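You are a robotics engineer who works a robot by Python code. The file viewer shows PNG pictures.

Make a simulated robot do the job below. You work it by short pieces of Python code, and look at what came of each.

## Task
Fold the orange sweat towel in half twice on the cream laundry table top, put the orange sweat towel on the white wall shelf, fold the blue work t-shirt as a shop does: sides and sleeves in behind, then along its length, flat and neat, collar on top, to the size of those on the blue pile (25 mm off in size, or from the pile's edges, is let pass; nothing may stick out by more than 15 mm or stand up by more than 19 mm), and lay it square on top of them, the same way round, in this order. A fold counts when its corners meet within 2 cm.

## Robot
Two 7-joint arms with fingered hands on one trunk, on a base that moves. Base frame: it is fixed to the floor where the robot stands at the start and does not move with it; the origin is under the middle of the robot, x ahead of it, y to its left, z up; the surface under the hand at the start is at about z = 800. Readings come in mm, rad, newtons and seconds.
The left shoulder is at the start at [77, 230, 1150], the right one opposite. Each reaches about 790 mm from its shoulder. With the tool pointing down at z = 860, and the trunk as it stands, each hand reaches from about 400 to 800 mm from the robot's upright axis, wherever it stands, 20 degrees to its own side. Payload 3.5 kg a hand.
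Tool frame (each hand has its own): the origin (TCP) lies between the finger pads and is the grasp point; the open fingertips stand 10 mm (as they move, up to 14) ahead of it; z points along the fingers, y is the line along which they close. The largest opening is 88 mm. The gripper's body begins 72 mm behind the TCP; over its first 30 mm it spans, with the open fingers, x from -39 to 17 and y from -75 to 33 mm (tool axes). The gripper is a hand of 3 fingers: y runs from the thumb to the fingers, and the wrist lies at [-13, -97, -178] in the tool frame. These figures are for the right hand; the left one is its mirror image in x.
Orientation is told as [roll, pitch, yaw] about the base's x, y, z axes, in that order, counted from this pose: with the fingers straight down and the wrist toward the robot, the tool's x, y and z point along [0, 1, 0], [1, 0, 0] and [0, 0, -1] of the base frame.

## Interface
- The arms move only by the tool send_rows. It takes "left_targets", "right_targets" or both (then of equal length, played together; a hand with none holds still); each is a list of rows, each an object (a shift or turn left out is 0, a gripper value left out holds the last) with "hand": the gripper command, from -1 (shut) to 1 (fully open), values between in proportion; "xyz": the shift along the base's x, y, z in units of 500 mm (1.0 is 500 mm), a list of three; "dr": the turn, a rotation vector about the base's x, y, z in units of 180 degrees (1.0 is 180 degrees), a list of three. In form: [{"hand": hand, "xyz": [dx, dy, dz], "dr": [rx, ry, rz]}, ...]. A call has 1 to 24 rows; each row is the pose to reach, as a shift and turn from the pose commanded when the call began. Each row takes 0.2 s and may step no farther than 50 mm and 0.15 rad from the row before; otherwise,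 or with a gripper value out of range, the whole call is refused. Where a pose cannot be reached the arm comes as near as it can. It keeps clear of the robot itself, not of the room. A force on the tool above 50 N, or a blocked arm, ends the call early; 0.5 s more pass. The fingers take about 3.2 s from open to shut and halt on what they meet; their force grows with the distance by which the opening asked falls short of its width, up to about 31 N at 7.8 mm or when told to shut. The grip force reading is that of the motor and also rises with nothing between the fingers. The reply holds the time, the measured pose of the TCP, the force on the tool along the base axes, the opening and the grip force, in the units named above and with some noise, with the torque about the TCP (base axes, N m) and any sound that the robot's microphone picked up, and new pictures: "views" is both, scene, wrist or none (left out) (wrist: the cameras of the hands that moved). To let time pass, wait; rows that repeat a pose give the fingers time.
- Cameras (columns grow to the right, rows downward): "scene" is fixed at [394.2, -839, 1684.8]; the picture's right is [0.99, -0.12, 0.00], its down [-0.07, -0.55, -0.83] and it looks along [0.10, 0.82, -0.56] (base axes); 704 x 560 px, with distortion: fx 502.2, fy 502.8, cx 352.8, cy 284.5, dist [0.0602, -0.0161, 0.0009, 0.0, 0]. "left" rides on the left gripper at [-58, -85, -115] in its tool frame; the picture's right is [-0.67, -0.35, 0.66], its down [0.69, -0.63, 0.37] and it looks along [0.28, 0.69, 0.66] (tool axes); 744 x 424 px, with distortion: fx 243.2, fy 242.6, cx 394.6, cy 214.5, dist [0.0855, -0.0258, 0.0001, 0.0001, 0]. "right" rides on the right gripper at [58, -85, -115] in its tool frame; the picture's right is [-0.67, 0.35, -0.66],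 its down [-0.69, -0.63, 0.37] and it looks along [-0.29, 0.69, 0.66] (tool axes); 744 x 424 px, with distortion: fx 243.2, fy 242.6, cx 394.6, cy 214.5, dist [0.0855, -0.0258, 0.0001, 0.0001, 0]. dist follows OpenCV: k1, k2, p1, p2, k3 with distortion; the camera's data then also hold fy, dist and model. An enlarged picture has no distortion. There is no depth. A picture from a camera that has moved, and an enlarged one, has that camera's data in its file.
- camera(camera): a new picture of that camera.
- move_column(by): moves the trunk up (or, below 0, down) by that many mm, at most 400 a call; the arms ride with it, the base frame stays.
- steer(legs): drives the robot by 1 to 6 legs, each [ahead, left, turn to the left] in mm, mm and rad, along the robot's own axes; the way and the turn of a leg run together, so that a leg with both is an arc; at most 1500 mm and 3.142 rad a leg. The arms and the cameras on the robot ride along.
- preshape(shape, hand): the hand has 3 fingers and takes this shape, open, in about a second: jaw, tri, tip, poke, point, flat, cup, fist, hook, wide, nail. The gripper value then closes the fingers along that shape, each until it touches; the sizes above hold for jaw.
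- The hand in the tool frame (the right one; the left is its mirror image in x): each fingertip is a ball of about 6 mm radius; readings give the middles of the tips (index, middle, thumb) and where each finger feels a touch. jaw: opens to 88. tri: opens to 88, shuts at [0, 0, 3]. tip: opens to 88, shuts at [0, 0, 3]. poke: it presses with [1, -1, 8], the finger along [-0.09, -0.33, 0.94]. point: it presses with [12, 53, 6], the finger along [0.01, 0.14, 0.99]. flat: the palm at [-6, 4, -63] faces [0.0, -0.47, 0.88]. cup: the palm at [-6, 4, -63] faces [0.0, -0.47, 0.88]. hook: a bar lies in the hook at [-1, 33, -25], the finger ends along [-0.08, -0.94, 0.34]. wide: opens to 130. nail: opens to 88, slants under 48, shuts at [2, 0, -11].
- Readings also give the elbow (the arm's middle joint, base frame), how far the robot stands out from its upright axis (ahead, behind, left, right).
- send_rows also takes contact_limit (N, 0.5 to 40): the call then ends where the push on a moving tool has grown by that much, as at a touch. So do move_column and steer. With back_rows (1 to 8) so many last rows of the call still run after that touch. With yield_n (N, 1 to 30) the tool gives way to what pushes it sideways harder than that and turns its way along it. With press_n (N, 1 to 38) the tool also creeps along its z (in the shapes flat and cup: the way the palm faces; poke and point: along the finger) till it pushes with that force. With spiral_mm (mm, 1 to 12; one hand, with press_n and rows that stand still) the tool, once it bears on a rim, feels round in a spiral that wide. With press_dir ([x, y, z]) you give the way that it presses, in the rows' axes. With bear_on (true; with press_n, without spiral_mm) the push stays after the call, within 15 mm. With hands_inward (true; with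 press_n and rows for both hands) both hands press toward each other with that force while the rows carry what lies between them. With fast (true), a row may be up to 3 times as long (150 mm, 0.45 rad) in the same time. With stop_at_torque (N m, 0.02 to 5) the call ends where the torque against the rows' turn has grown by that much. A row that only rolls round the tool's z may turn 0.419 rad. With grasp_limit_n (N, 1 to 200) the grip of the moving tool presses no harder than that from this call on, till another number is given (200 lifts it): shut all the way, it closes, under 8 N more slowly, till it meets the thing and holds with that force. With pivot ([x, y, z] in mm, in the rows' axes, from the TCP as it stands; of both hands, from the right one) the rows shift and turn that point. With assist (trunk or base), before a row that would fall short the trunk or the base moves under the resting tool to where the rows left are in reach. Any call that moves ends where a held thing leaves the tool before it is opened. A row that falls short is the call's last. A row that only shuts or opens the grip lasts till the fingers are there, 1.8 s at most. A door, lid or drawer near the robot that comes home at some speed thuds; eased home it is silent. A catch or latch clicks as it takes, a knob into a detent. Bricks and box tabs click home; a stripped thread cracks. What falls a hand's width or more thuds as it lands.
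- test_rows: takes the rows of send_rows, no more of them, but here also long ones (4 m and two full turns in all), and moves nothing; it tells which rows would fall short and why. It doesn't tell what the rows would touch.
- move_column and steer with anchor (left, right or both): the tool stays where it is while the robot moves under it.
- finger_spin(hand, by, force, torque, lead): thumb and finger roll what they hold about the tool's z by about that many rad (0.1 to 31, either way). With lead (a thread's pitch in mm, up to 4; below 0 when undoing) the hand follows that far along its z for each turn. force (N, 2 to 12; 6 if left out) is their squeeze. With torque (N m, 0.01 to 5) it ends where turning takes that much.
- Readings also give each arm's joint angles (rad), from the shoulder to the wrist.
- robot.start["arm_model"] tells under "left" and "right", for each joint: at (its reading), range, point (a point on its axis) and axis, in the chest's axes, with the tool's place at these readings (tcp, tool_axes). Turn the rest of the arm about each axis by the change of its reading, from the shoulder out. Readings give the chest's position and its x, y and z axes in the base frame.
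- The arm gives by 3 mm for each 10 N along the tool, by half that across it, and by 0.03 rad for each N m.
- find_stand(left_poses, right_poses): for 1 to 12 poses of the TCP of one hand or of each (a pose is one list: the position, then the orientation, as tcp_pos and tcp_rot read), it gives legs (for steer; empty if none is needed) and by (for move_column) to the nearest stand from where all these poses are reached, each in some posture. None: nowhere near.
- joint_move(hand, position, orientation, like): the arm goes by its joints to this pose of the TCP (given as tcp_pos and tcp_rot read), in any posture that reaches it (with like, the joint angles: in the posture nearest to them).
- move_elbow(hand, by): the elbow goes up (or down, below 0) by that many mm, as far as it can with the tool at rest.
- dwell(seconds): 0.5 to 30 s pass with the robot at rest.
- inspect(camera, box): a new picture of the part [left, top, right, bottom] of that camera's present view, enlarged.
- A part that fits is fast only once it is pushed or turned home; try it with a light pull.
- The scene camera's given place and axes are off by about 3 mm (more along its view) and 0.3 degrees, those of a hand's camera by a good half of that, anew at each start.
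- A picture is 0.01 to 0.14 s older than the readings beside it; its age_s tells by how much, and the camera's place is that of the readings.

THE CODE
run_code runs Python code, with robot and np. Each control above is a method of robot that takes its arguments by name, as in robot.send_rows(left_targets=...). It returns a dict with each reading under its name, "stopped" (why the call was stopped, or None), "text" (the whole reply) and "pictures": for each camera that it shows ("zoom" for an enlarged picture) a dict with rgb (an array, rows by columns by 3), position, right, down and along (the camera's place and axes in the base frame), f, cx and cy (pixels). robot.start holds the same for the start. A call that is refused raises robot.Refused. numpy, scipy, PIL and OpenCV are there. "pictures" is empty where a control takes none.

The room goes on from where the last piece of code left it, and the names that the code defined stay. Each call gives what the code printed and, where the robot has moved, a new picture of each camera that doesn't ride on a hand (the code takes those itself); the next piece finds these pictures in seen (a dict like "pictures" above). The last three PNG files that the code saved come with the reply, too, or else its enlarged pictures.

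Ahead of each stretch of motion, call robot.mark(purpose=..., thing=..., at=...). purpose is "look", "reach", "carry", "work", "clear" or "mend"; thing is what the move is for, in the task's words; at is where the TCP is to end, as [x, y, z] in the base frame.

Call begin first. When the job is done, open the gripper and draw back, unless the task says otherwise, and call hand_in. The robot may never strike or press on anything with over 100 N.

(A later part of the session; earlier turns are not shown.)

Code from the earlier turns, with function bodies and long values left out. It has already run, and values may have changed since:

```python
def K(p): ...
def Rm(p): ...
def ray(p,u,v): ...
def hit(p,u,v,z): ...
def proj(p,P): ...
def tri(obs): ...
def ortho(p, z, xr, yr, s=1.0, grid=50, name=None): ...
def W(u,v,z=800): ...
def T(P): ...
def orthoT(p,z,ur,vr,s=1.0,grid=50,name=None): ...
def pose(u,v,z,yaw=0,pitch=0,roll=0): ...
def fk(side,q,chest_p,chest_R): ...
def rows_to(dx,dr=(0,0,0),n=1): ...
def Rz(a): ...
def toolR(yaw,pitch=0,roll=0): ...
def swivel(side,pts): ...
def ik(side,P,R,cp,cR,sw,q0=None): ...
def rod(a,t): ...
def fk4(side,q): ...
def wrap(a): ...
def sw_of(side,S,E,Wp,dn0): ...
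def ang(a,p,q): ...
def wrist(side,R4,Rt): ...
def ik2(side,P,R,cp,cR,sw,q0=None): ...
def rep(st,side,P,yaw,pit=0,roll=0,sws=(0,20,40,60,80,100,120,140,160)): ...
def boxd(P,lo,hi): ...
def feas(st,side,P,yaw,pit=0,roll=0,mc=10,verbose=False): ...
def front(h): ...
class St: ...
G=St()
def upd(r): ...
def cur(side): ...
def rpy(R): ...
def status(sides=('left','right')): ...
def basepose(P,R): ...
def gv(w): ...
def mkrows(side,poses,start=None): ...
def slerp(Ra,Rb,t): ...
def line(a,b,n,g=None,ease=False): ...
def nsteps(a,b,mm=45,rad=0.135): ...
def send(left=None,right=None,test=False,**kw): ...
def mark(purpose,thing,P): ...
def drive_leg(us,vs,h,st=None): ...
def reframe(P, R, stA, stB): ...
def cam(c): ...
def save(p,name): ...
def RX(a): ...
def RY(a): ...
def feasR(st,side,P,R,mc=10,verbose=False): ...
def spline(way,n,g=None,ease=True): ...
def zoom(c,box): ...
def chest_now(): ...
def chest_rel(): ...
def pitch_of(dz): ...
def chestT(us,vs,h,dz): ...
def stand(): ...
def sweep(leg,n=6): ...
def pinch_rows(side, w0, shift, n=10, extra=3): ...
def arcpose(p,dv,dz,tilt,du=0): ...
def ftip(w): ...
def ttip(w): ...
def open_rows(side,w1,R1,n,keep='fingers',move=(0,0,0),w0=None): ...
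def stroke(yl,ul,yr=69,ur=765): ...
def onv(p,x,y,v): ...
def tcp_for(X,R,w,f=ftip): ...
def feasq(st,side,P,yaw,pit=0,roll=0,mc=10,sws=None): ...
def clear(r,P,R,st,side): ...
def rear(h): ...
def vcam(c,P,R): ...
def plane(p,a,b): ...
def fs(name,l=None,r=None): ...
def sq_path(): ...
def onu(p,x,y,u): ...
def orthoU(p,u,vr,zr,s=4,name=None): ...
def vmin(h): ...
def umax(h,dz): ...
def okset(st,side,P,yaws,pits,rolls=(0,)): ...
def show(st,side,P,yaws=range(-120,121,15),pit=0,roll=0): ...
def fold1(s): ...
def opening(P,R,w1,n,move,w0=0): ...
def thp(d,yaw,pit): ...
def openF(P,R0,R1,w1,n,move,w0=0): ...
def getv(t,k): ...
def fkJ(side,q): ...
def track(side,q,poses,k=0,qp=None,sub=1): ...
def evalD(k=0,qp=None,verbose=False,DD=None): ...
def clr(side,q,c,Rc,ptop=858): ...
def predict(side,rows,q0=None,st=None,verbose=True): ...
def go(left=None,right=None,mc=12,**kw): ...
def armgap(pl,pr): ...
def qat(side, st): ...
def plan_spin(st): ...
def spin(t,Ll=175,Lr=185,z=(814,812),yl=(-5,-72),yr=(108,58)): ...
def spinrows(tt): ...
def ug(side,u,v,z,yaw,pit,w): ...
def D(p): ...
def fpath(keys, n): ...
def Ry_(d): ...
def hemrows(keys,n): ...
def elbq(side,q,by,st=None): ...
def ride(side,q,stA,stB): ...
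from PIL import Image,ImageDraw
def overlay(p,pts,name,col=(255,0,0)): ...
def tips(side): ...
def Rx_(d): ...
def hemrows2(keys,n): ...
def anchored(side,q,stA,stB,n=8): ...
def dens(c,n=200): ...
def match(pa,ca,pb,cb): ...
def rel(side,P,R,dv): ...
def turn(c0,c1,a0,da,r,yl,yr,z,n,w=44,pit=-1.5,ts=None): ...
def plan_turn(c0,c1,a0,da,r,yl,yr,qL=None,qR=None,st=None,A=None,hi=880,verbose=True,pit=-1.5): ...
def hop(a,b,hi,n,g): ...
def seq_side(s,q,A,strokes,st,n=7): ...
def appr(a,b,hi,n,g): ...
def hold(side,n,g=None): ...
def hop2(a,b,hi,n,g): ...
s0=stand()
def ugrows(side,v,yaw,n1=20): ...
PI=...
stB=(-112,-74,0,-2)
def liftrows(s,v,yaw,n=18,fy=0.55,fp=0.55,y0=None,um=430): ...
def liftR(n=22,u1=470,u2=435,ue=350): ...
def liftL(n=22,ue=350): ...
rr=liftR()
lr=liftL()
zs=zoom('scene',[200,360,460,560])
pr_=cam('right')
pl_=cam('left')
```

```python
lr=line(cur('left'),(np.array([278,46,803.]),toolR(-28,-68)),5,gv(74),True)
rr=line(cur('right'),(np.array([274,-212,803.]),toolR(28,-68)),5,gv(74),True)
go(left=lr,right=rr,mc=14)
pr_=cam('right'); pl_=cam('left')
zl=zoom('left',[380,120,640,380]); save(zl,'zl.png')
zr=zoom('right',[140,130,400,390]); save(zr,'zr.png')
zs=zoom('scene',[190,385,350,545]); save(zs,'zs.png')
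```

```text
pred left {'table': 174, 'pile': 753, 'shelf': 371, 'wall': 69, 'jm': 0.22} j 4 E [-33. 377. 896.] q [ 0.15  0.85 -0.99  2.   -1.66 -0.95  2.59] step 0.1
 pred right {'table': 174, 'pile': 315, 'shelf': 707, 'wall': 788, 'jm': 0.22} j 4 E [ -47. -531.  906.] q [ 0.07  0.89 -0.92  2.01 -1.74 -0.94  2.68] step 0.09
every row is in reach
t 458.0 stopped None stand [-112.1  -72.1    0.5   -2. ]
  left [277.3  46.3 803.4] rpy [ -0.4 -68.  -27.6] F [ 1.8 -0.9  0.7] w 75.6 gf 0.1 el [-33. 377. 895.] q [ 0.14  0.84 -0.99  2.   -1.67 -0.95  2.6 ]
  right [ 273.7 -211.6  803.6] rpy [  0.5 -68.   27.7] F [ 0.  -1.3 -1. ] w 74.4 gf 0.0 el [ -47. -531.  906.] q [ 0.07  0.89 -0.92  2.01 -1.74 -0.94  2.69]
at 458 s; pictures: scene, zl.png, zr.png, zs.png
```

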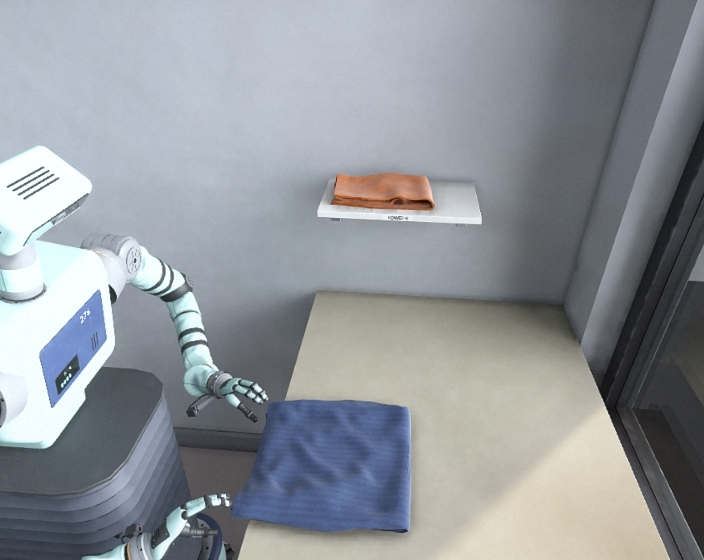

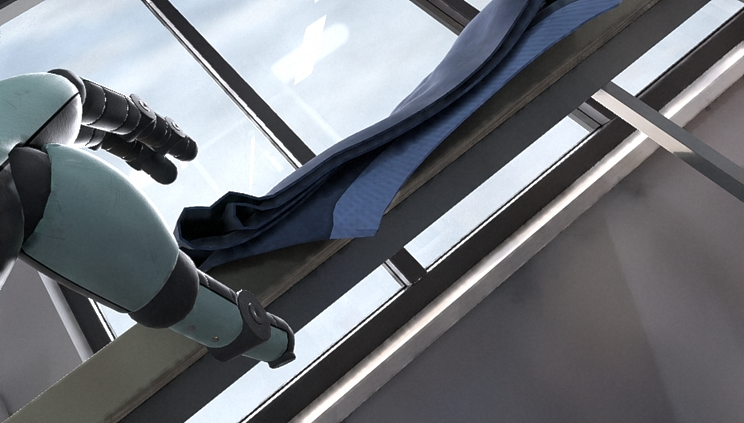

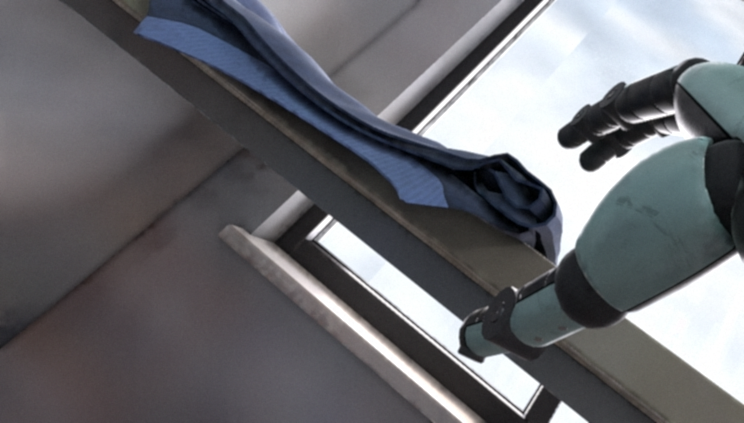

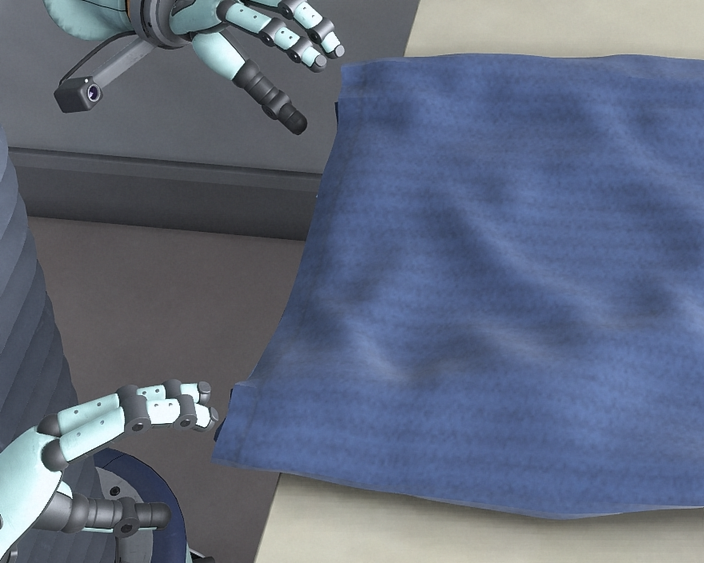

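```python
def bright(p,name,g=0.55):
    a=np.array(p['rgb']).astype(float)/255; Image.fromarray((a**g*255).astype('uint8')).save(name)
zl2=zoom('left',[440,205,580,320]); bright(zl2,'zl.png')
zr2=zoom('right',[215,185,335,310]); bright(zr2,'zr.png')
zl3=zoom('left',[560,70,680,190]); bright(zl3,'zl3.png')
```

```text
at 458 s; pictures: zl.png, zr.png, zl3.png
```

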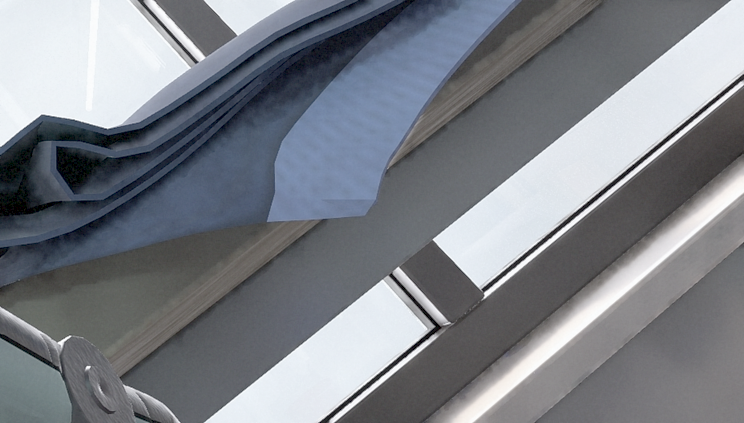

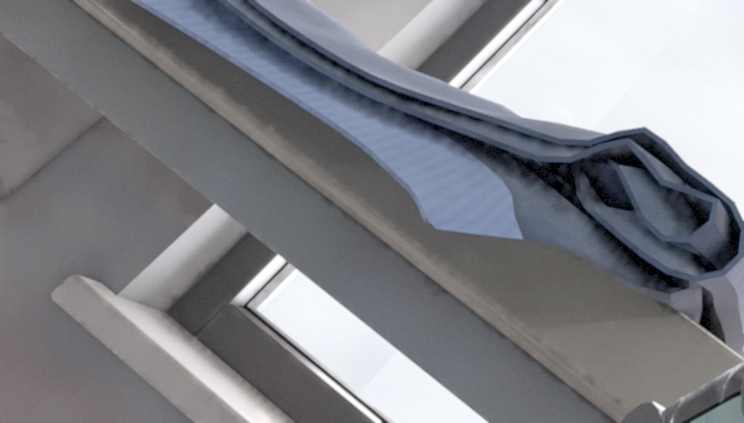

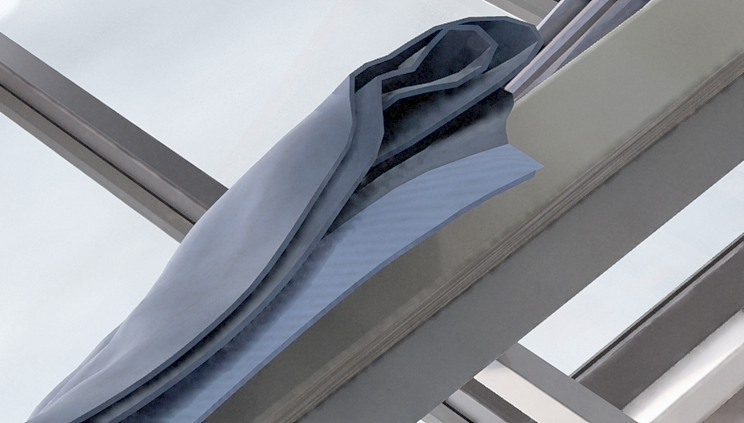

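```python
for nm,o in[('L junc',[(zl2,268,222),(zr,150,17)]),('L tip',[(zl2,368,213),(zr,135,32)]),('R junc',[(zr2,522,240),(zl3,507,145)]),('R tip',[(zr2,437,229),(zl3,542,168)]),('R hem top',[(zr2,645,128),(zl3,352,76)]),('R hem side',[(zr,557,200),(zl3,540,35)]),('R hem side S',[(zr,557,205),(zs,214,458)]),('L hem side S',[(zl,176,225),(zs,342,66)])]:
    X,e=tri(o); print(nm,np.round(T(X)),e)
for xy in[(200,272),(240,258),(290,246)]: print('L sh edge',xy,[np.round(onu(zl,*xy,u)) for u in(305,312,320)])
for xy in[(697,310),(650,295),(580,258),(735,345)]: print('R sh edge',xy,[np.round(onu(zr2,*xy,u)) for u in(300,308,316)])
print('table edge from L',np.round(T(hit(zl,60,393,801))),np.round(onu(zl,60,393,331)),np.round(onu(zr,650,340,331)))
overlay(zs,tips('left')+tips('right'),'zs.png')
```

```text
L junc [300.   6. 775.] [1.0, 1.0]
L tip [293.  -7. 766.] [1.0, 1.0]
R junc [ 291. -174.  787.] [1.2, 1.2]
R tip [ 283. -163.  778.] [1.1, 1.1]
R hem top [ 297. -177.  822.] [0.9, 0.9]
R hem side [ 289. -209.  808.] [5.7, 5.7]
R hem side S [ 293. -211.  813.] [1.7, 1.7]
L hem side S [296.  55. 818.] [0.4, 0.4]
L sh edge (200, 272) [array([305.,  58., 798.]), array([312.,  58., 799.]), array([320.,  57., 800.])]
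L sh edge (240, 258) [array([305.,  40., 793.]), array([312.,  40., 794.]), array([320.,  39., 795.])]
L sh edge (290, 246) [array([305.,  20., 784.]), array([312.,  18., 785.]), array([320.,  17., 785.])]
R sh edge (697, 310) [array([ 300., -210.,  796.]), array([ 308., -209.,  798.]), array([ 316., -208.,  799.])]
R sh edge (650, 295) [array([ 300., -200.,  793.]), array([ 308., -199.,  794.]), array([ 316., -198.,  795.])]
R sh edge (580, 258) [array([ 300., -184.,  791.]), array([ 308., -182.,  792.]), array([ 316., -180.,  793.])]
R sh edge (735, 345) [array([ 300., -220.,  795.]), array([ 308., -220.,  796.]), array([ 316., -220.,  798.])]
table edge from L [367. 154. 801.] [331. 140. 796.] [ 331. -278.  797.]
at 458 s; pictures: zs.png
```

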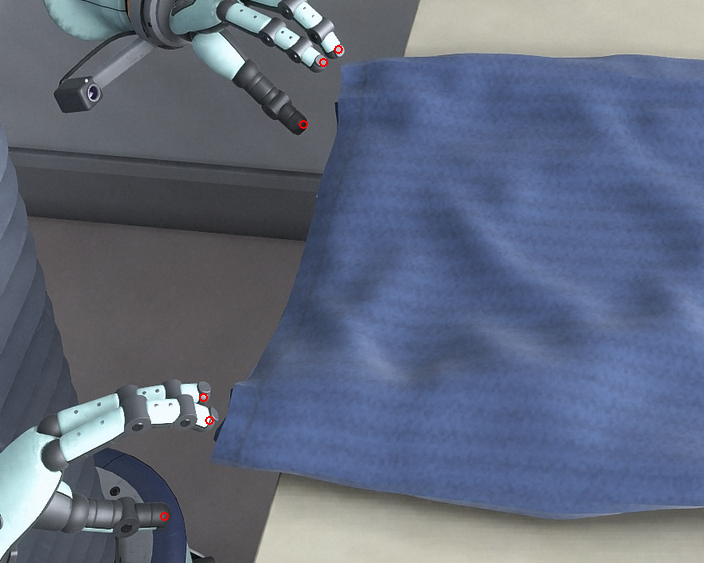

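```python
def tpath(keys,n):
    cs=PI([k[0] for k in keys],np.array([np.r_[k[1],k[2],k[3],k[4]] for k in keys],float)); out=[]
    for i in range(1,n+1):
        x=cs(i/n); R=toolR(x[3],x[4]); out.append((tcp_for(x[:3],R,x[5],ttip),R,gv(x[5])))
    return out
def thumb(s): P,R=cur(s); return P+R@ttip(G.last[s+'_grip_width'])
kl=[(0,thumb('left'),-28,-68,74),(0.27,(317,36,761),-28,-68,74),(0.65,(320,35,789),-28,-68,40),(0.84,(320,34,801),-28,-68,22),(1,(320,34,805),-28,-68,9)]
kr=[(0,thumb('right'),28,-68,74),(0.27,(312,-197,762),28,-68,74),(0.65,(315,-196,790),28,-68,40),(0.84,(315,-195,801),28,-68,22),(1,(315,-195,805),28,-68,9)]
lr=tpath(kl,20); rr=tpath(kr,20)
lr+=[(lr[-1][0],lr[-1][1],-1)]*3; rr+=[(rr[-1][0],rr[-1][1],-1)]*3
mark('reach','blue work t-shirt',lr[-1][0])
go(left=lr,right=rr,mc=14,grasp_limit_n=12)
zl=zoom('left',[350,150,570,330]); bright(zl,'zl.png',0.7)
zr=zoom('right',[220,150,440,330]); bright(zr,'zr.png',0.7)
zs=zoom('scene',[200,370,460,560]); save(zs,'zs.png')
```

```text
pred left {'table': 121, 'pile': 722, 'shelf': 366, 'wall': 98, 'jm': 0.42} j 7 E [ -4. 363. 887.] q [ 0.24  0.79 -0.95  1.96 -1.59 -0.85  2.52] step 0.03
 pred right {'table': 126, 'pile': 296, 'shelf': 704, 'wall': 783, 'jm': 0.34} j 7 E [ -20. -516.  893.] q [ 0.17  0.82 -0.88  1.97 -1.67 -0.83  2.59] step 0.03
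every row is in reach
t 464.1 stopped None stand [-112.1  -72.1    0.5   -2. ]
  left [321.8  32.8 815.7] rpy [ -0.4 -67.9 -27.5] F [-0.2 -0.5  1.8] w 6.3 gf 11.8 el [ -5. 363. 886.] q [ 0.23  0.79 -0.94  1.96 -1.59 -0.85  2.52]
  right [ 317.3 -194.1  815.6] rpy [ -0.4 -67.8  28.2] F [ 0.8 -1.3 -0.4] w 10.2 gf 11.9 el [ -19. -514.  892.] q [ 0.17  0.82 -0.88  1.97 -1.66 -0.82  2.58]
at 464 s; pictures: scene, zl.png, zr.png, zs.png
```

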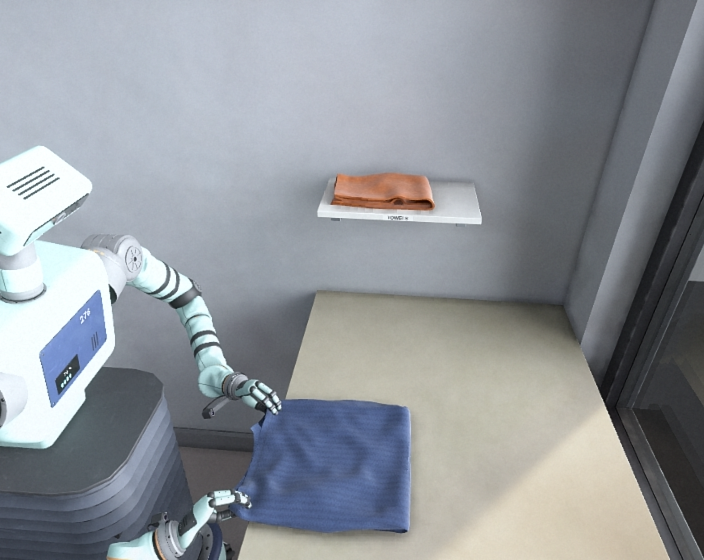

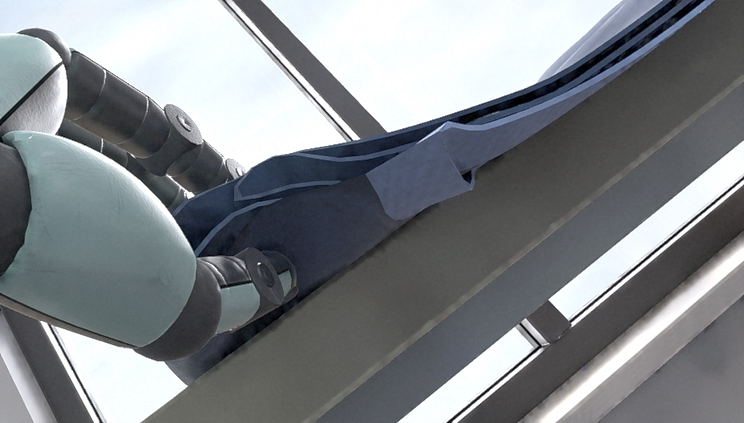

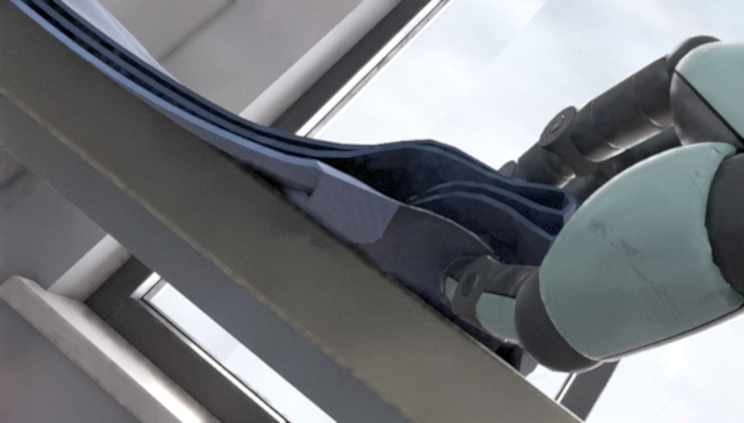

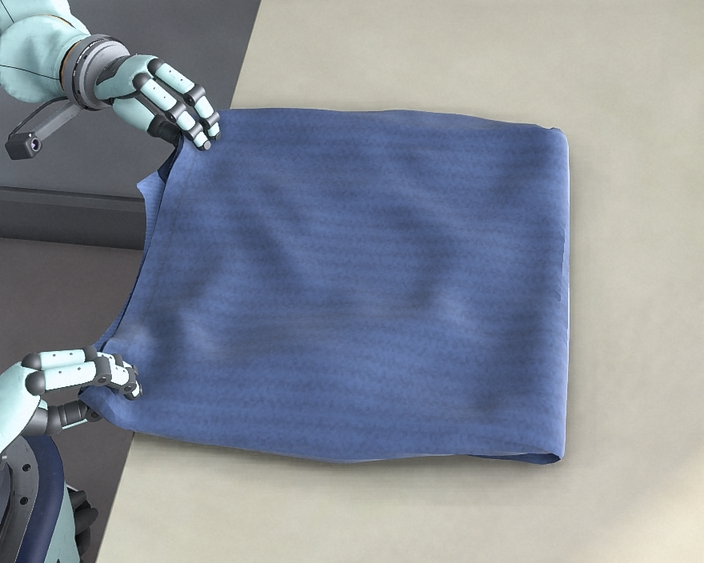

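```python
RL0=cur('left')[1]; RR0=cur('right')[1]; s0=stand()
for ue,ze,the in[(290,1150,76),(300,1150,72)]:
    k1=[(0,319.5,815.6,32.8,-194,0,0,0),(0.18,333,865,35,-196,10,0,0),(0.5,388,1000,36,-197,36,0,0),(0.76,365,1115,36,-197,58,0,0),(1,ue,ze,36,-197,the,0,0)]
    l1,r1=hemrows2(k1,22); print('---',ue)
    a=predict('left',l1); b=predict('right',r1); send(left=l1,right=r1,test=True)
    stC=(20,-74,0,-2)
    for eb in(0,-100,-160):
        qL,PL,_=ride('left',elbq('left',a['q'],eb,s0),s0,stC); qR,PR,_=ride('right',b['q'],s0,stC)
        k2=[(0,PL[0],ze,PL[1],PR[1],the,0,0),(0.14,PL[0]+4,1100,36,-197,the,0,0),(0.3,450,1048,36,-197,the+2,0,0),(0.5,510,980,36,-197,80,0,0),(0.75,600,905,36,-197,83,0,0),(1,688,836,36,-197,90,0,0)]
        l2,r2=hemrows2(k2,18); print(eb,np.round(qL,2)); predict('left',l2,qL,stC)
    predict('right',r2,qR,stC)
```

```text
--- 290
 pred left {'table': 126, 'pile': 727, 'shelf': 123, 'wall': 61, 'jm': 0.13} j 4 E [ 142.  398. 1215.] q [ 1.67  1.39 -0.77  2.23  2.2  -1.52  1.8 ] step 0.25
 pred right {'table': 127, 'pile': 237, 'shelf': 593, 'wall': 781, 'jm': 0.12} j 4 E [ 123. -554. 1219.] q [ 1.66  1.48 -0.79  2.23  2.24 -1.47  1.71] step 0.27
every row is in reach
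0 [ 1.67  1.39 -0.77  2.23  2.2  -1.52  1.8 ]
 pred left {'table': 132, 'pile': 657, 'shelf': -23, 'wall': 64, 'jm': 0.2} j 4 E [ 391.  221. 1040.] q [ 1.35  0.53 -0.92  0.71  1.91 -1.28  0.69] step 0.29
-100 [ 1.35  0.98 -0.25  2.21  2.31 -2.18  2.16]
 pred left {'table': 31, 'pile': 657, 'shelf': -23, 'wall': 121, 'jm': 0.22} j 4 E [381. 179. 997.] q [ 1.22  0.29 -0.09  0.7   1.28 -1.62  0.7 ] step 0.28
-160 [ 1.3   0.66 -0.04  2.2   2.88 -3.07  2.86]
 pred left {'table': 7, 'pile': 657, 'shelf': 35, 'wall': 193, 'jm': -1.65} j 6 E [378. 131. 994.] q [ 1.26  0.08  0.53  0.7   2.8  -4.52  2.61] step 0.28
 pred right {'table': 133, 'pile': 173, 'shelf': 580, 'wall': 784, 'jm': 0.2} j 4 E [ 390. -377. 1043.] q [ 1.35  0.56 -0.96  0.7   1.97 -1.27  0.66] step 0.29
--- 300
 pred left {'table': 126, 'pile': 727, 'shelf': 124, 'wall': 61, 'jm': 0.13} j 4 E [ 142.  399. 1211.] q [ 1.65  1.39 -0.76  2.24  2.11 -1.49  1.78] step 0.25
 pred right {'table': 127, 'pile': 237, 'shelf': 593, 'wall': 781, 'jm': 0.12} j 4 E [ 123. -555. 1215.] q [ 1.64  1.48 -0.77  2.25  2.15 -1.43  1.69] step 0.27
every row is in reach
0 [ 1.65  1.39 -0.76  2.24  2.11 -1.49  1.78]
 pred left {'table': 132, 'pile': 657, 'shelf': -22, 'wall': 63, 'jm': 0.18} j 4 E [ 391.  221. 1040.] q [ 1.35  0.53 -0.92  0.71  1.92 -1.28  0.69] step 0.29
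-100 [ 1.33  0.98 -0.25  2.22  2.23 -2.15  2.1 ]
 pred left {'table': 38, 'pile': 657, 'shelf': -20, 'wall': 120, 'jm': 0.2} j 4 E [381. 182. 998.] q [ 1.22  0.31 -0.15  0.7   1.32 -1.6   0.71] step 0.28
-160 [ 1.28  0.63 -0.02  2.22  2.79 -3.07  2.79]
 pred left {'table': 7, 'pile': 656, 'shelf': 44, 'wall': 199, 'jm': -1.65} j 6 E [378. 127. 996.] q [ 1.27  0.06  0.59  0.7   2.75 -4.51  2.59] step 0.28
 pred right {'table': 133, 'pile': 173, 'shelf': 580, 'wall': 784, 'jm': 0.18} j 4 E [ 391. -377. 1043.] q [ 1.35  0.56 -0.96  0.7   1.97 -1.27  0.66] step 0.29
at 464 s; pictures: scene
```

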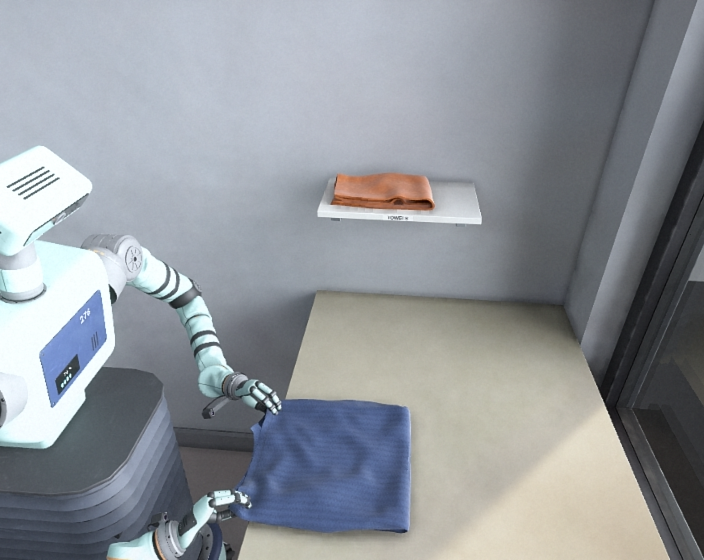

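```python
for dv,stC in[(-75,(25,-84,0,-2)),(-100,(30,-84,0,-2))]:
    ue,ze,the=290,1150,76
    k1=[(0,319.5,815.6,32.8,-194,0,0,0),(0.18,333,865,35,-196,10,0,0),(0.5,388,1000,36,-197,36,0,0),(0.74,375,1115,36+dv*0.15,-197+dv*0.15,56,0,0),(1,ue,ze,36+dv,-197+dv,the,0,0)]
    l1,r1=hemrows2(k1,24); print('---',dv)
    a=predict('left',l1); b=predict('right',r1); send(left=l1,right=r1,test=True)
    for eb in(0,-70):
        qL,PL,_=ride('left',elbq('left',a['q'],eb,s0),s0,stC); qR,PR,_=ride('right',b['q'],s0,stC); vl=PL[1]; vr=PR[1]
        k2=[(0,PL[0],ze,vl,vr,the,0,0),(0.14,PL[0]+4,1100,vl,vr,the,0,0),(0.3,452,1048,vl,vr,the+2,0,0),(0.5,510,980,vl,vr,80,0,0),(0.75,600,905,vl,vr,83,0,0),(1,688,836,vl,vr,88,0,0)]
        l2,r2=hemrows2(k2,18); print(eb,np.round(PL),np.round(qL,2)); pL=predict('left',l2,qL,stC)
    pR=predict('right',r2,qR,stC)
```

```text
--- -75
 pred left {'table': 127, 'pile': 727, 'shelf': 111, 'wall': 62, 'jm': 0.13} j 4 E [ 198.  339. 1227.] q [ 1.82  1.13 -0.89  2.18  2.08 -1.58  2.04] step 0.23
 pred right {'table': 127, 'pile': 237, 'shelf': 596, 'wall': 782, 'jm': 0.12} j 4 E [  48. -585. 1221.] q [ 1.48  1.75 -0.7   2.19  2.4  -1.37  1.35] step 0.24
every row is in reach
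0 [ 428.  -53. 1148.] [ 1.82  1.13 -0.89  2.18  2.08 -1.58  2.04]
 pred left {'table': 132, 'pile': 571, 'shelf': -44, 'wall': 137, 'jm': 0.25} j 4 E [ 401.  174. 1038.] q [ 1.38  0.42 -0.96  0.74  1.79 -1.18  0.82] step 0.26
-70 [ 428.  -53. 1148.] [ 1.58  0.91 -0.55  2.17  2.14 -1.99  2.22]
 pred left {'table': 78, 'pile': 571, 'shelf': -36, 'wall': 170, 'jm': 0.26} j 4 E [ 390.  154. 1007.] q [ 1.28  0.29 -0.5   0.73  1.44 -1.39  0.83] step 0.26
 pred right {'table': 132, 'pile': 162, 'shelf': 638, 'wall': 795, 'jm': 0.24} j 4 E [ 379. -439. 1046.] q [ 1.29  0.73 -0.98  0.78  2.07 -1.26  0.53] step 0.25
--- -100
 pred left {'table': 127, 'pile': 727, 'shelf': 97, 'wall': 62, 'jm': 0.13} j 4 E [ 213.  317. 1232.] q [ 1.86  1.05 -0.92  2.15  2.05 -1.59  2.1 ] step 0.23
 pred right {'table': 127, 'pile': 237, 'shelf': 597, 'wall': 782, 'jm': 0.12} j 4 E [  24. -589. 1226.] q [ 1.42  1.83 -0.69  2.16  2.46 -1.34  1.22] step 0.24
every row is in reach
0 [ 433.  -78. 1148.] [ 1.86  1.05 -0.92  2.15  2.05 -1.59  2.1 ]
 pred left {'table': 132, 'pile': 547, 'shelf': -48, 'wall': 160, 'jm': 0.28} j 4 E [ 407.  161. 1038.] q [ 1.4   0.38 -0.98  0.74  1.76 -1.17  0.87] step 0.26
-70 [ 433.  -78. 1148.] [ 1.62  0.83 -0.59  2.14  2.1  -2.02  2.27]
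 pred left {'table': 79, 'pile': 547, 'shelf': -12, 'wall': 194, 'jm': 0.29} j 4 E [ 396.  142. 1007.] q [ 1.29  0.25 -0.53  0.73  1.42 -1.37  0.87] step 0.26
 pred right {'table': 132, 'pile': 153, 'shelf': 637, 'wall': 796, 'jm': 0.26} j 4 E [ 378. -453. 1048.] q [ 1.28  0.78 -0.99  0.79  2.12 -1.26  0.49] step 0.24
at 464 s; pictures: scene
```

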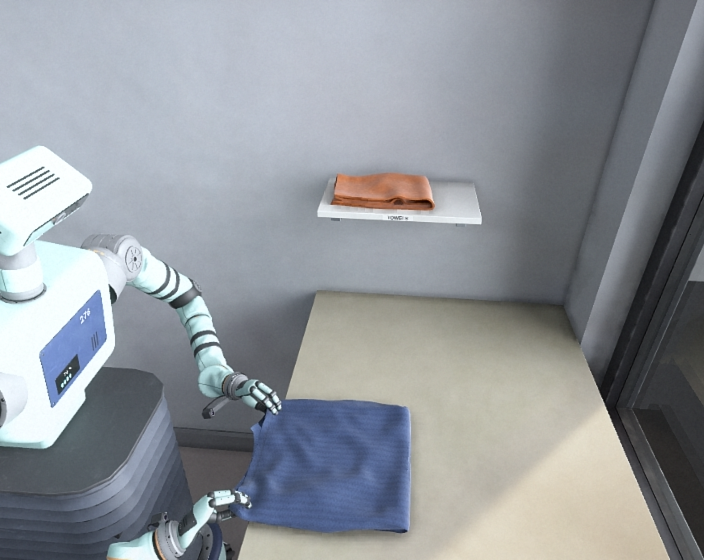

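```python
ue,ze,the=292,1150,75
k1=[(0,319.5,815.6,32.8,-194,0,0,0),(0.18,333,865,35,-196,10,0,0),(0.5,388,1000,36,-197,36,0,0),(0.76,365,1115,36,-197,58,0,0),(1,ue,ze,36,-197,the,0,0)]
l1,r1=hemrows2(k1,24)
l1=[(P+np.array([2.2*(1-i/23),0,0]),R) for i,(P,R) in enumerate(l1)]; r1=[(P-np.array([2.2*(1-i/23),0,0]),R) for i,(P,R) in enumerate(r1)]
mark('work','blue work t-shirt',l1[-1][0])
go(left=l1,right=r1,mc=14)
zs=zoom('scene',[170,280,430,560]); save(zs,'zs.png')
pr_=cam('right'); save(pr_,'r.png'); pl_=cam('left'); save(pl_,'l.png')
```

```text
pred left {'table': 125, 'pile': 726, 'shelf': 123, 'wall': 61, 'jm': 0.13} j 4 E [ 141.  399. 1215.] q [ 1.67  1.39 -0.77  2.23  2.18 -1.5   1.79] step 0.23
 pred right {'table': 128, 'pile': 238, 'shelf': 593, 'wall': 781, 'jm': 0.11} j 4 E [ 123. -554. 1218.] q [ 1.66  1.48 -0.78  2.24  2.22 -1.46  1.71] step 0.24
every row is in reach
t 469.6 stopped None stand [-112.1  -72.1    0.5   -2. ]
  left [ 292.3   36.2 1150.3] rpy [-26.9   4.1 -10.2] F [-0.1 -0.6 -0.3] w 3.6 gf 12.3 el [ 137.  401. 1219.] q [ 1.7   1.41 -0.8   2.24  2.17 -1.48  1.78]
  right [ 291.6 -196.9 1150.3] rpy [26.9  4.2 10.4] F [ 1.  -3.3 -0.4] w 9.6 gf 12.0 el [ 121. -555. 1219.] q [ 1.66  1.49 -0.78  2.25  2.21 -1.45  1.71]
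at 470 s; pictures: scene, zs.png, r.png, l.png
```

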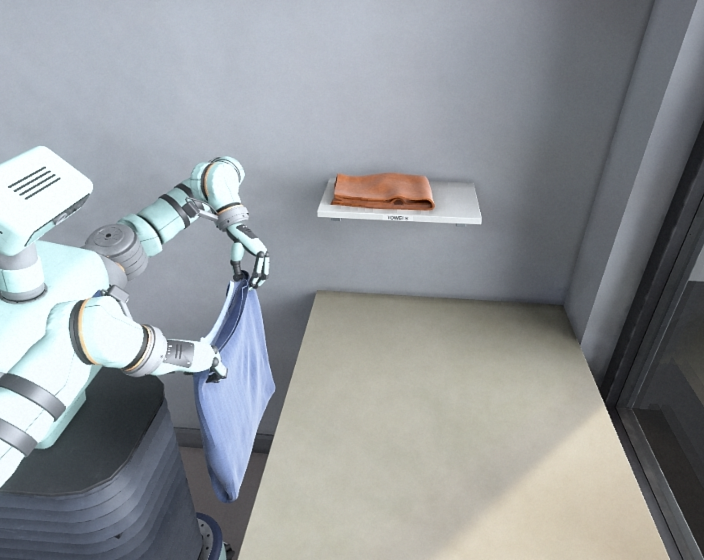

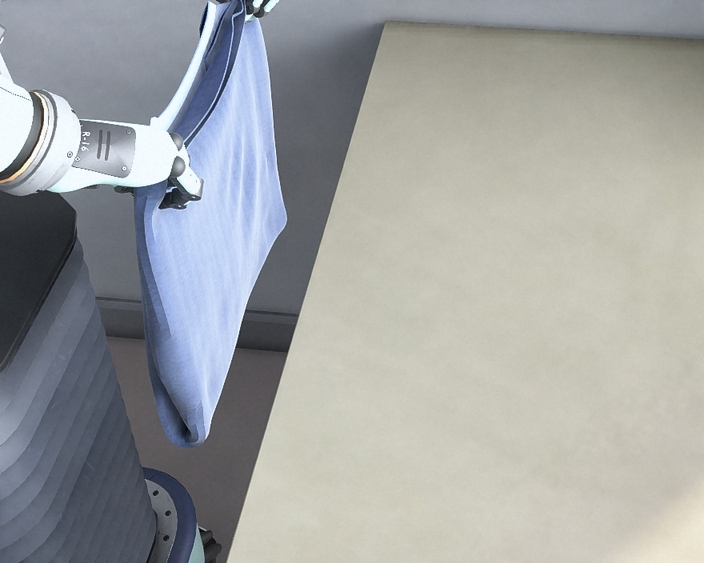

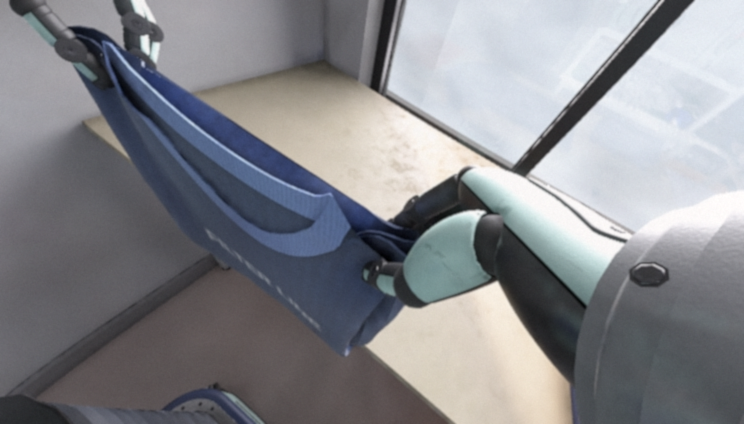

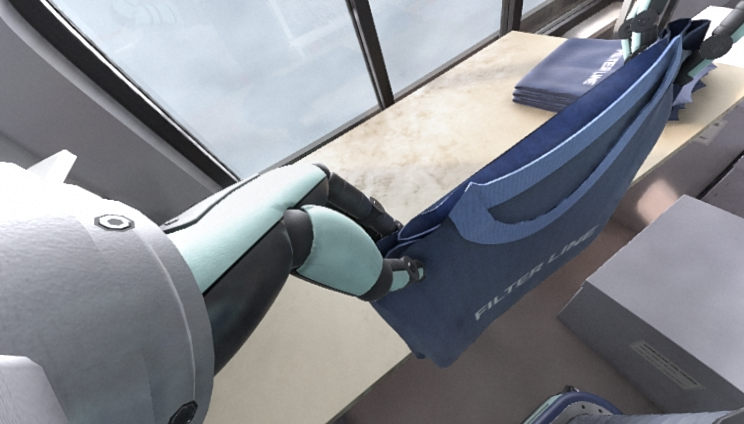

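```python
zl=zoom('left',[350,170,520,320]); bright(zl,'zl.png',0.7)
zr=zoom('right',[280,170,450,320]); bright(zr,'zr.png',0.7)
print('bottom',np.round(onv(zs,190,446,-218)),np.round(onv(zs,286,222,58)))
st=stand(); l1_=drive_leg(22,-84,0); l2_=drive_leg(24,-146,0,(22,-84,0,-2)); print(l1_,l2_)
mark('carry','blue work t-shirt',(428,-38,1150))
r=upd(robot.steer(legs=[l1_,l2_])); print(r['stopped']); status(('left','right'))
zs=zoom('scene',[230,300,490,560]); save(zs,'zs.png')
```

```text
bottom [ 282. -218.  862.] [300.  58. 859.]
[134.01537497575117, -12.473490093430389, -0.007892802759262851] [2.0, -62.0, 0.0]
None
t 473.6 stopped None stand [  25.3 -147.5    0.3   -2. ]
  left [ 431.3  -44.  1149.6] rpy [-27.    4.6 -10.7] F [ 0.  -0.2  1.2] w 3.6 gf 12.6 el [ 279.  324. 1219.] q [ 1.7   1.41 -0.8   2.24  2.17 -1.48  1.78]
  right [ 428.7 -276.9 1149.4] rpy [27.   4.6 10. ] F [-0.7 -3.3 -4.3] w 9.6 gf 12.7 el [ 254. -631. 1218.] q [ 1.66  1.49 -0.78  2.25  2.22 -1.45  1.7 ]
at 474 s; pictures: scene, zl.png, zr.png, zs.png
```

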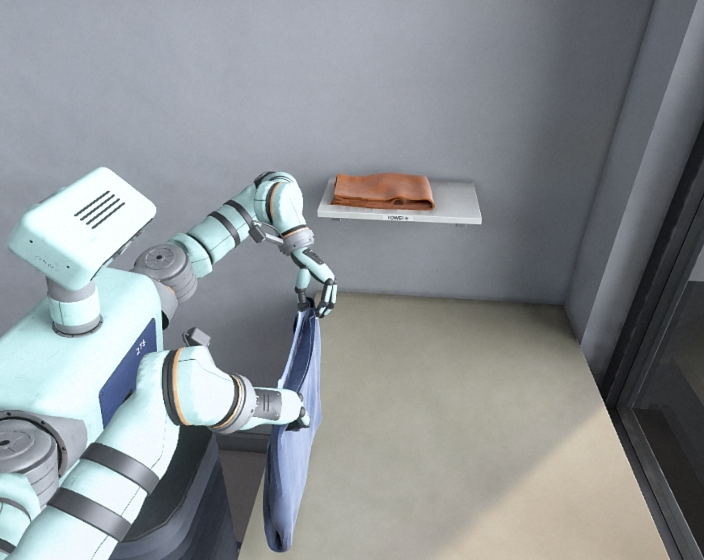

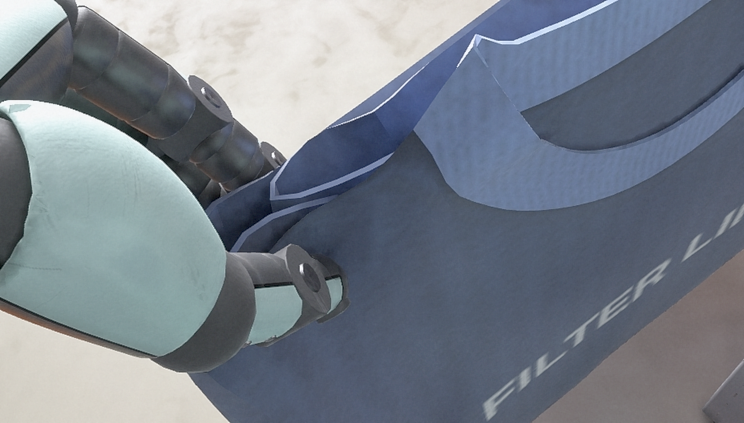

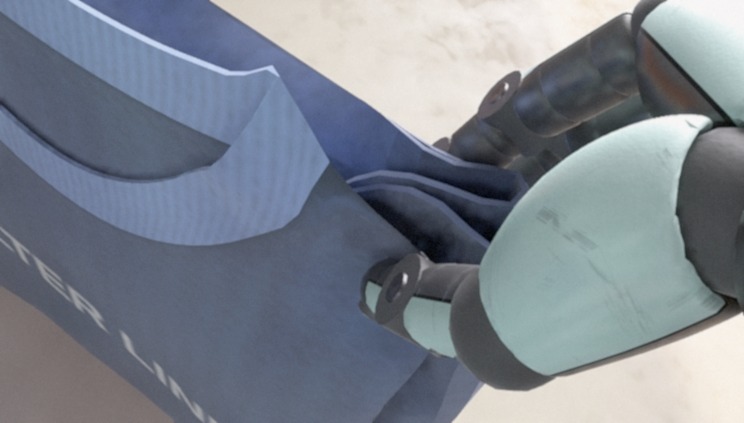

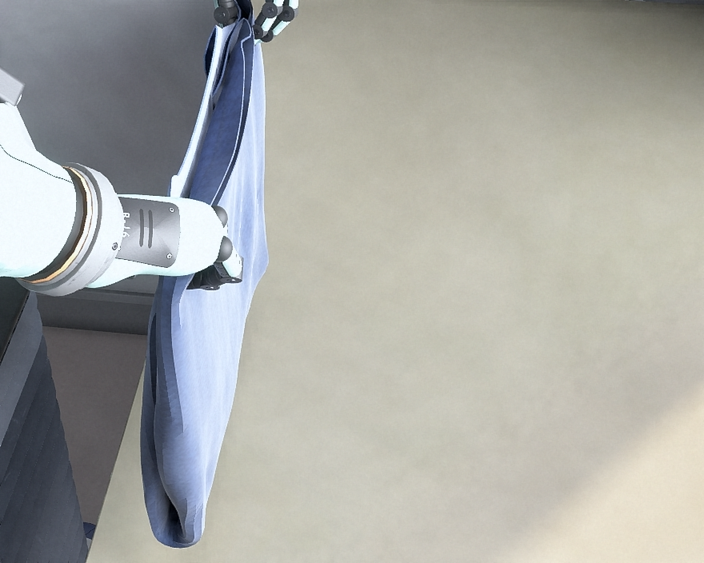

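```python
RL0=Ry_(-75)@cur('left')[1]; RR0=Ry_(-75)@cur('right')[1]
k2=[(0,430,1149.5,-44,-277,75,0,0),(0.2,432,1100,-44,-277,75,0,0),(0.36,458,1078,-44,-277,75,0,0),(0.52,488,1042,-44,-277,76,0,0),(0.76,540,982,-44,-277,78,0,0),(1,595,925,-44,-277,80,0,0)]
l2,r2=hemrows2(k2,16)
k3=[(0,595,925,-44,-277,80,0,0),(1,700,836,-44,-277,90,0,0)]; l3,r3=hemrows2(k3,8)
predict('left',l2+l3); predict('right',r2+r3)
mark('work','blue work t-shirt',l3[-1][0])
go(left=l2,right=r2,mc=14)
zs=zoom('scene',[250,350,510,560]); save(zs,'zs.png')
pr_=cam('right'); save(pr_,'r.png'); pl_=cam('left'); save(pl_,'l.png')
```

```text
pred left {'table': 135, 'pile': 579, 'shelf': -1, 'wall': 141, 'jm': 0.18} j 4 E [ 399.  134. 1047.] q [ 1.38  0.5  -0.94  0.63  1.95 -1.27  0.64] step 0.23
 pred right {'table': 135, 'pile': 144, 'shelf': 660, 'wall': 858, 'jm': 0.19} j 4 E [ 395. -444. 1048.] q [ 1.37  0.54 -0.95  0.63  1.98 -1.28  0.62] step 0.23
 pred left {'table': 184, 'pile': 622, 'shelf': -1, 'wall': 141, 'jm': 0.18} j 4 E [ 346.  272. 1078.] q [ 1.26  1.   -0.97  1.7   1.68 -1.16  1.27] step 0.08
 pred right {'table': 187, 'pile': 157, 'shelf': 660, 'wall': 858, 'jm': 0.19} j 4 E [ 333. -583. 1080.] q [ 1.24  1.05 -0.97  1.7   1.72 -1.15  1.21] step 0.08
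every row is in reach
NOT SENT
at 475 s; pictures: scene, zs.png, r.png, l.png
```

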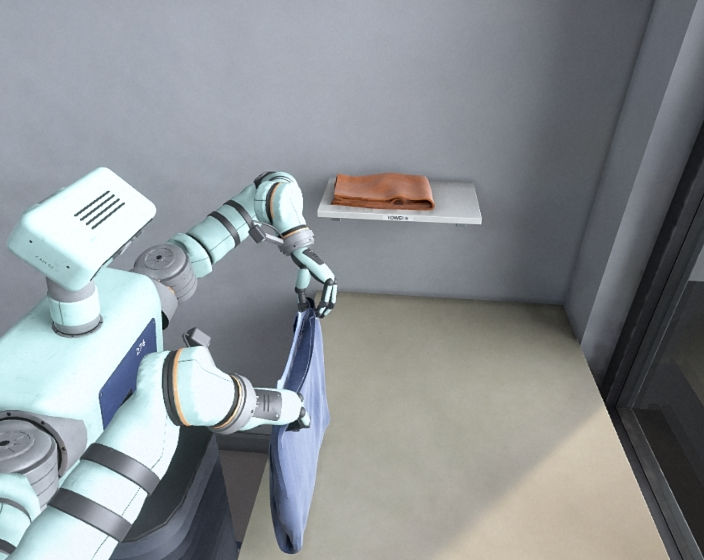

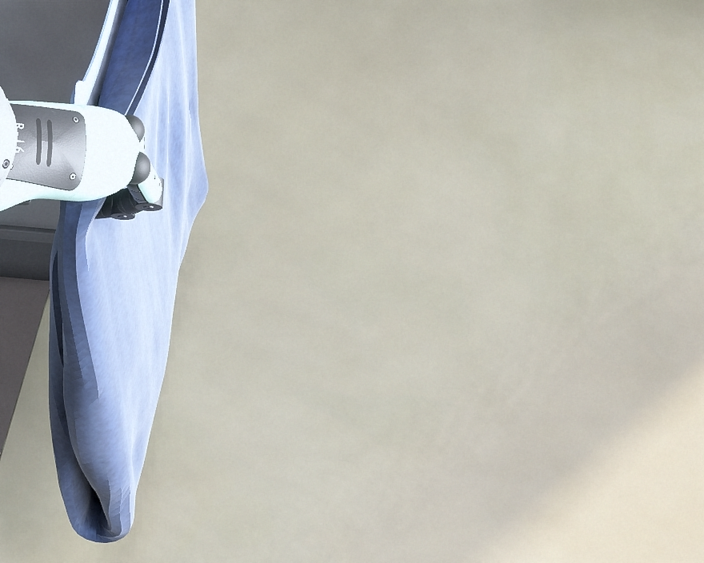

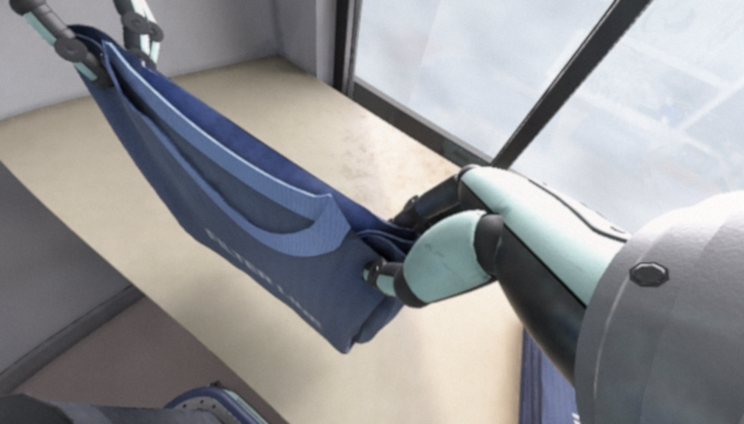

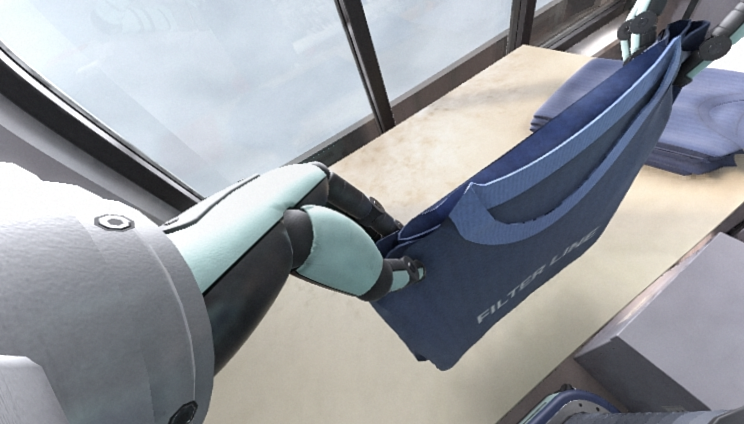

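```python
s0=stand()
for eb in(-40,-60,-80,-100):
    q=elbq('left',G.last['left_joint angles'],eb,s0); print(eb,np.round(q,2)); predict('left',l2+l3,q,s0)
```

```text
-40 [ 1.5   1.27 -0.54  2.23  2.19 -1.71  1.9 ]
 pred left {'table': 116, 'pile': 579, 'shelf': 2, 'wall': 152, 'jm': 0.21} j 4 E [ 397.  120. 1032.] q [ 1.34  0.41 -0.65  0.57  1.72 -1.38  0.64] step 0.25
-60 [ 1.44  1.2  -0.44  2.23  2.21 -1.83  1.96]
 pred left {'table': 95, 'pile': 579, 'shelf': -6, 'wall': 161, 'jm': 0.21} j 4 E [ 396.  115. 1027.] q [ 1.32  0.38 -0.51  0.57  1.61 -1.43  0.64] step 0.25
-80 [ 1.39  1.11 -0.35  2.22  2.23 -1.96  2.04]
 pred left {'table': 69, 'pile': 579, 'shelf': -6, 'wall': 175, 'jm': 0.22} j 4 E [ 395.  108. 1021.] q [ 1.3   0.34 -0.36  0.57  1.48 -1.48  0.64] step 0.25
-100 [ 1.35  1.01 -0.27  2.22  2.28 -2.13  2.13]
 pred left {'table': 40, 'pile': 579, 'shelf': 9, 'wall': 194, 'jm': 0.22} j 4 E [ 393.   99. 1016.] q [ 1.29  0.29 -0.16  0.57  1.33 -1.54  0.63] step 0.25
at 475 s; pictures: none, as the robot has not moved
```

```python
def layrows(dv,v0=(-44,-277),u0=430):
    a,b=v0
    k=[(0,u0,1149.5,a,b,75,0,0),(0.2,u0+2,1100,a+dv,b+dv,75,0,0),(0.36,u0+28,1078,a+dv,b+dv,75,0,0),(0.52,u0+58,1042,a+dv,b+dv,76,0,0),(0.76,u0+110,982,a+dv,b+dv,78,0,0),(1,u0+165,925,a+dv,b+dv,80,0,0)]
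    return hemrows2(k,16),hemrows2([(0,u0+165,925,a+dv,b+dv,80,0,0),(1,u0+270,836,a+dv,b+dv,88,0,0)],8)
for eb,dv in[(-112,0),(-120,0),(0,30),(0,45),(-100,30)]:
    (a,b),(c,d)=layrows(dv); q=elbq('left',G.last['left_joint angles'],eb,s0); print(eb,dv,np.round(q,2)); p=predict('left',a+c,q,s0)
    k=int(np.argmin([x['shelf'] for x in p['cs']])); print('   at row',k,np.round(p['cs'][k]['E']))
st=(25,-190,0.3,-2); (a,b),(c,d)=layrows(0,(-86,-319)); predict('left',a+c,np.array(G.last['left_joint angles']),st); predict('right',b+d,np.array(G.last['right_joint angles']),st);
```

```text
-112 0 [ 1.33  0.95 -0.22  2.22  2.31 -2.24  2.19]
 pred left {'table': 26, 'pile': 579, 'shelf': 23, 'wall': 206, 'jm': 0.22} j 4 E [ 387.   96. 1000.] q [ 1.24  0.25 -0.04  0.65  1.21 -1.57  0.63] step 0.21
   at row 0 [ 354.  264. 1087.]
-120 0 [ 1.33  0.91 -0.19  2.22  2.34 -2.3   2.23]
 pred left {'table': 19, 'pile': 579, 'shelf': 32, 'wall': 213, 'jm': 0.22} j 4 E [386.  91. 999.] q [ 1.24  0.23  0.03  0.65  1.15 -1.6   0.62] step 0.21
   at row 0 [ 358.  257. 1080.]
0 30 [ 1.7   1.41 -0.8   2.24  2.17 -1.48  1.78]
 pred left {'table': 131, 'pile': 609, 'shelf': 3, 'wall': 123, 'jm': 0.2} j 4 E [ 394.  156. 1042.] q [ 1.35  0.56 -0.93  0.67  1.96 -1.25  0.59] step 0.21
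   at row 10 [ 300.  324. 1126.]
0 45 [ 1.7   1.41 -0.8   2.24  2.17 -1.48  1.78]
 pred left {'table': 131, 'pile': 623, 'shelf': 3, 'wall': 115, 'jm': 0.2} j 4 E [ 392.  163. 1043.] q [ 1.34  0.58 -0.92  0.67  1.98 -1.26  0.57] step 0.21
   at row 11 [ 297.  326. 1117.]
-100 30 [ 1.35  1.01 -0.27  2.22  2.28 -2.13  2.13]
 pred left {'table': 35, 'pile': 609, 'shelf': 9, 'wall': 175, 'jm': 0.22} j 4 E [ 386.  117. 1001.] q [ 1.22  0.32 -0.09  0.66  1.3  -1.58  0.61] step 0.21
   at row 0 [ 339.  285. 1096.]
 pred left {'table': 131, 'pile': 539, 'shelf': 20, 'wall': 183, 'jm': 0.2} j 4 E [ 397.   96. 1042.] q [ 1.37  0.5  -0.94  0.66  1.92 -1.23  0.63] step 0.21
 pred right {'table': 131, 'pile': 128, 'shelf': 702, 'wall': 900, 'jm': 0.18} j 4 E [ 395. -498. 1042.] q [ 1.34  0.58 -0.95  0.72  1.94 -1.23  0.64] step 0.2
at 475 s; pictures: none, as the robot has not moved
```

```python
def rf(rows,stA,stB): return [reframe(r[0],r[1],stA,stB)+tuple(r[2:]) for r in rows]
(a,b),(c,d)=layrows(0)
for h in(7,10):
    st=(s0[0]+4,s0[1],h,s0[3]); print(h)
    predict('left',rf(a+c,s0,st),np.array(G.last['left_joint angles']),st); predict('right',rf(b+d,s0,st),np.array(G.last['right_joint angles']),st)
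    print(np.round(rf(c,s0,st)[-1][0]),np.round(rf(d,s0,st)[-1][0]))
```

```text
7
 pred left {'table': 131, 'pile': 654, 'shelf': 20, 'wall': 114, 'jm': 0.2} j 4 E [ 365.  181. 1042.] q [ 1.37  0.51 -0.94  0.66  1.92 -1.23  0.64] step 0.21
 pred right {'table': 131, 'pile': 154, 'shelf': 598, 'wall': 793, 'jm': 0.18} j 4 E [ 433. -410. 1042.] q [ 1.34  0.58 -0.95  0.72  1.94 -1.23  0.64] step 0.2
[687.  34. 836.] [ 715. -197.  836.]
10
 pred left {'table': 131, 'pile': 686, 'shelf': 23, 'wall': 104, 'jm': 0.2} j 4 E [ 348.  198. 1042.] q [ 1.37  0.51 -0.94  0.66  1.92 -1.23  0.64] step 0.21
 pred right {'table': 131, 'pile': 162, 'shelf': 564, 'wall': 757, 'jm': 0.18} j 4 E [ 446. -389. 1042.] q [ 1.34  0.58 -0.95  0.72  1.94 -1.23  0.64] step 0.2
[677.  68. 836.] [ 716. -161.  836.]
at 475 s; pictures: none, as the robot has not moved
```

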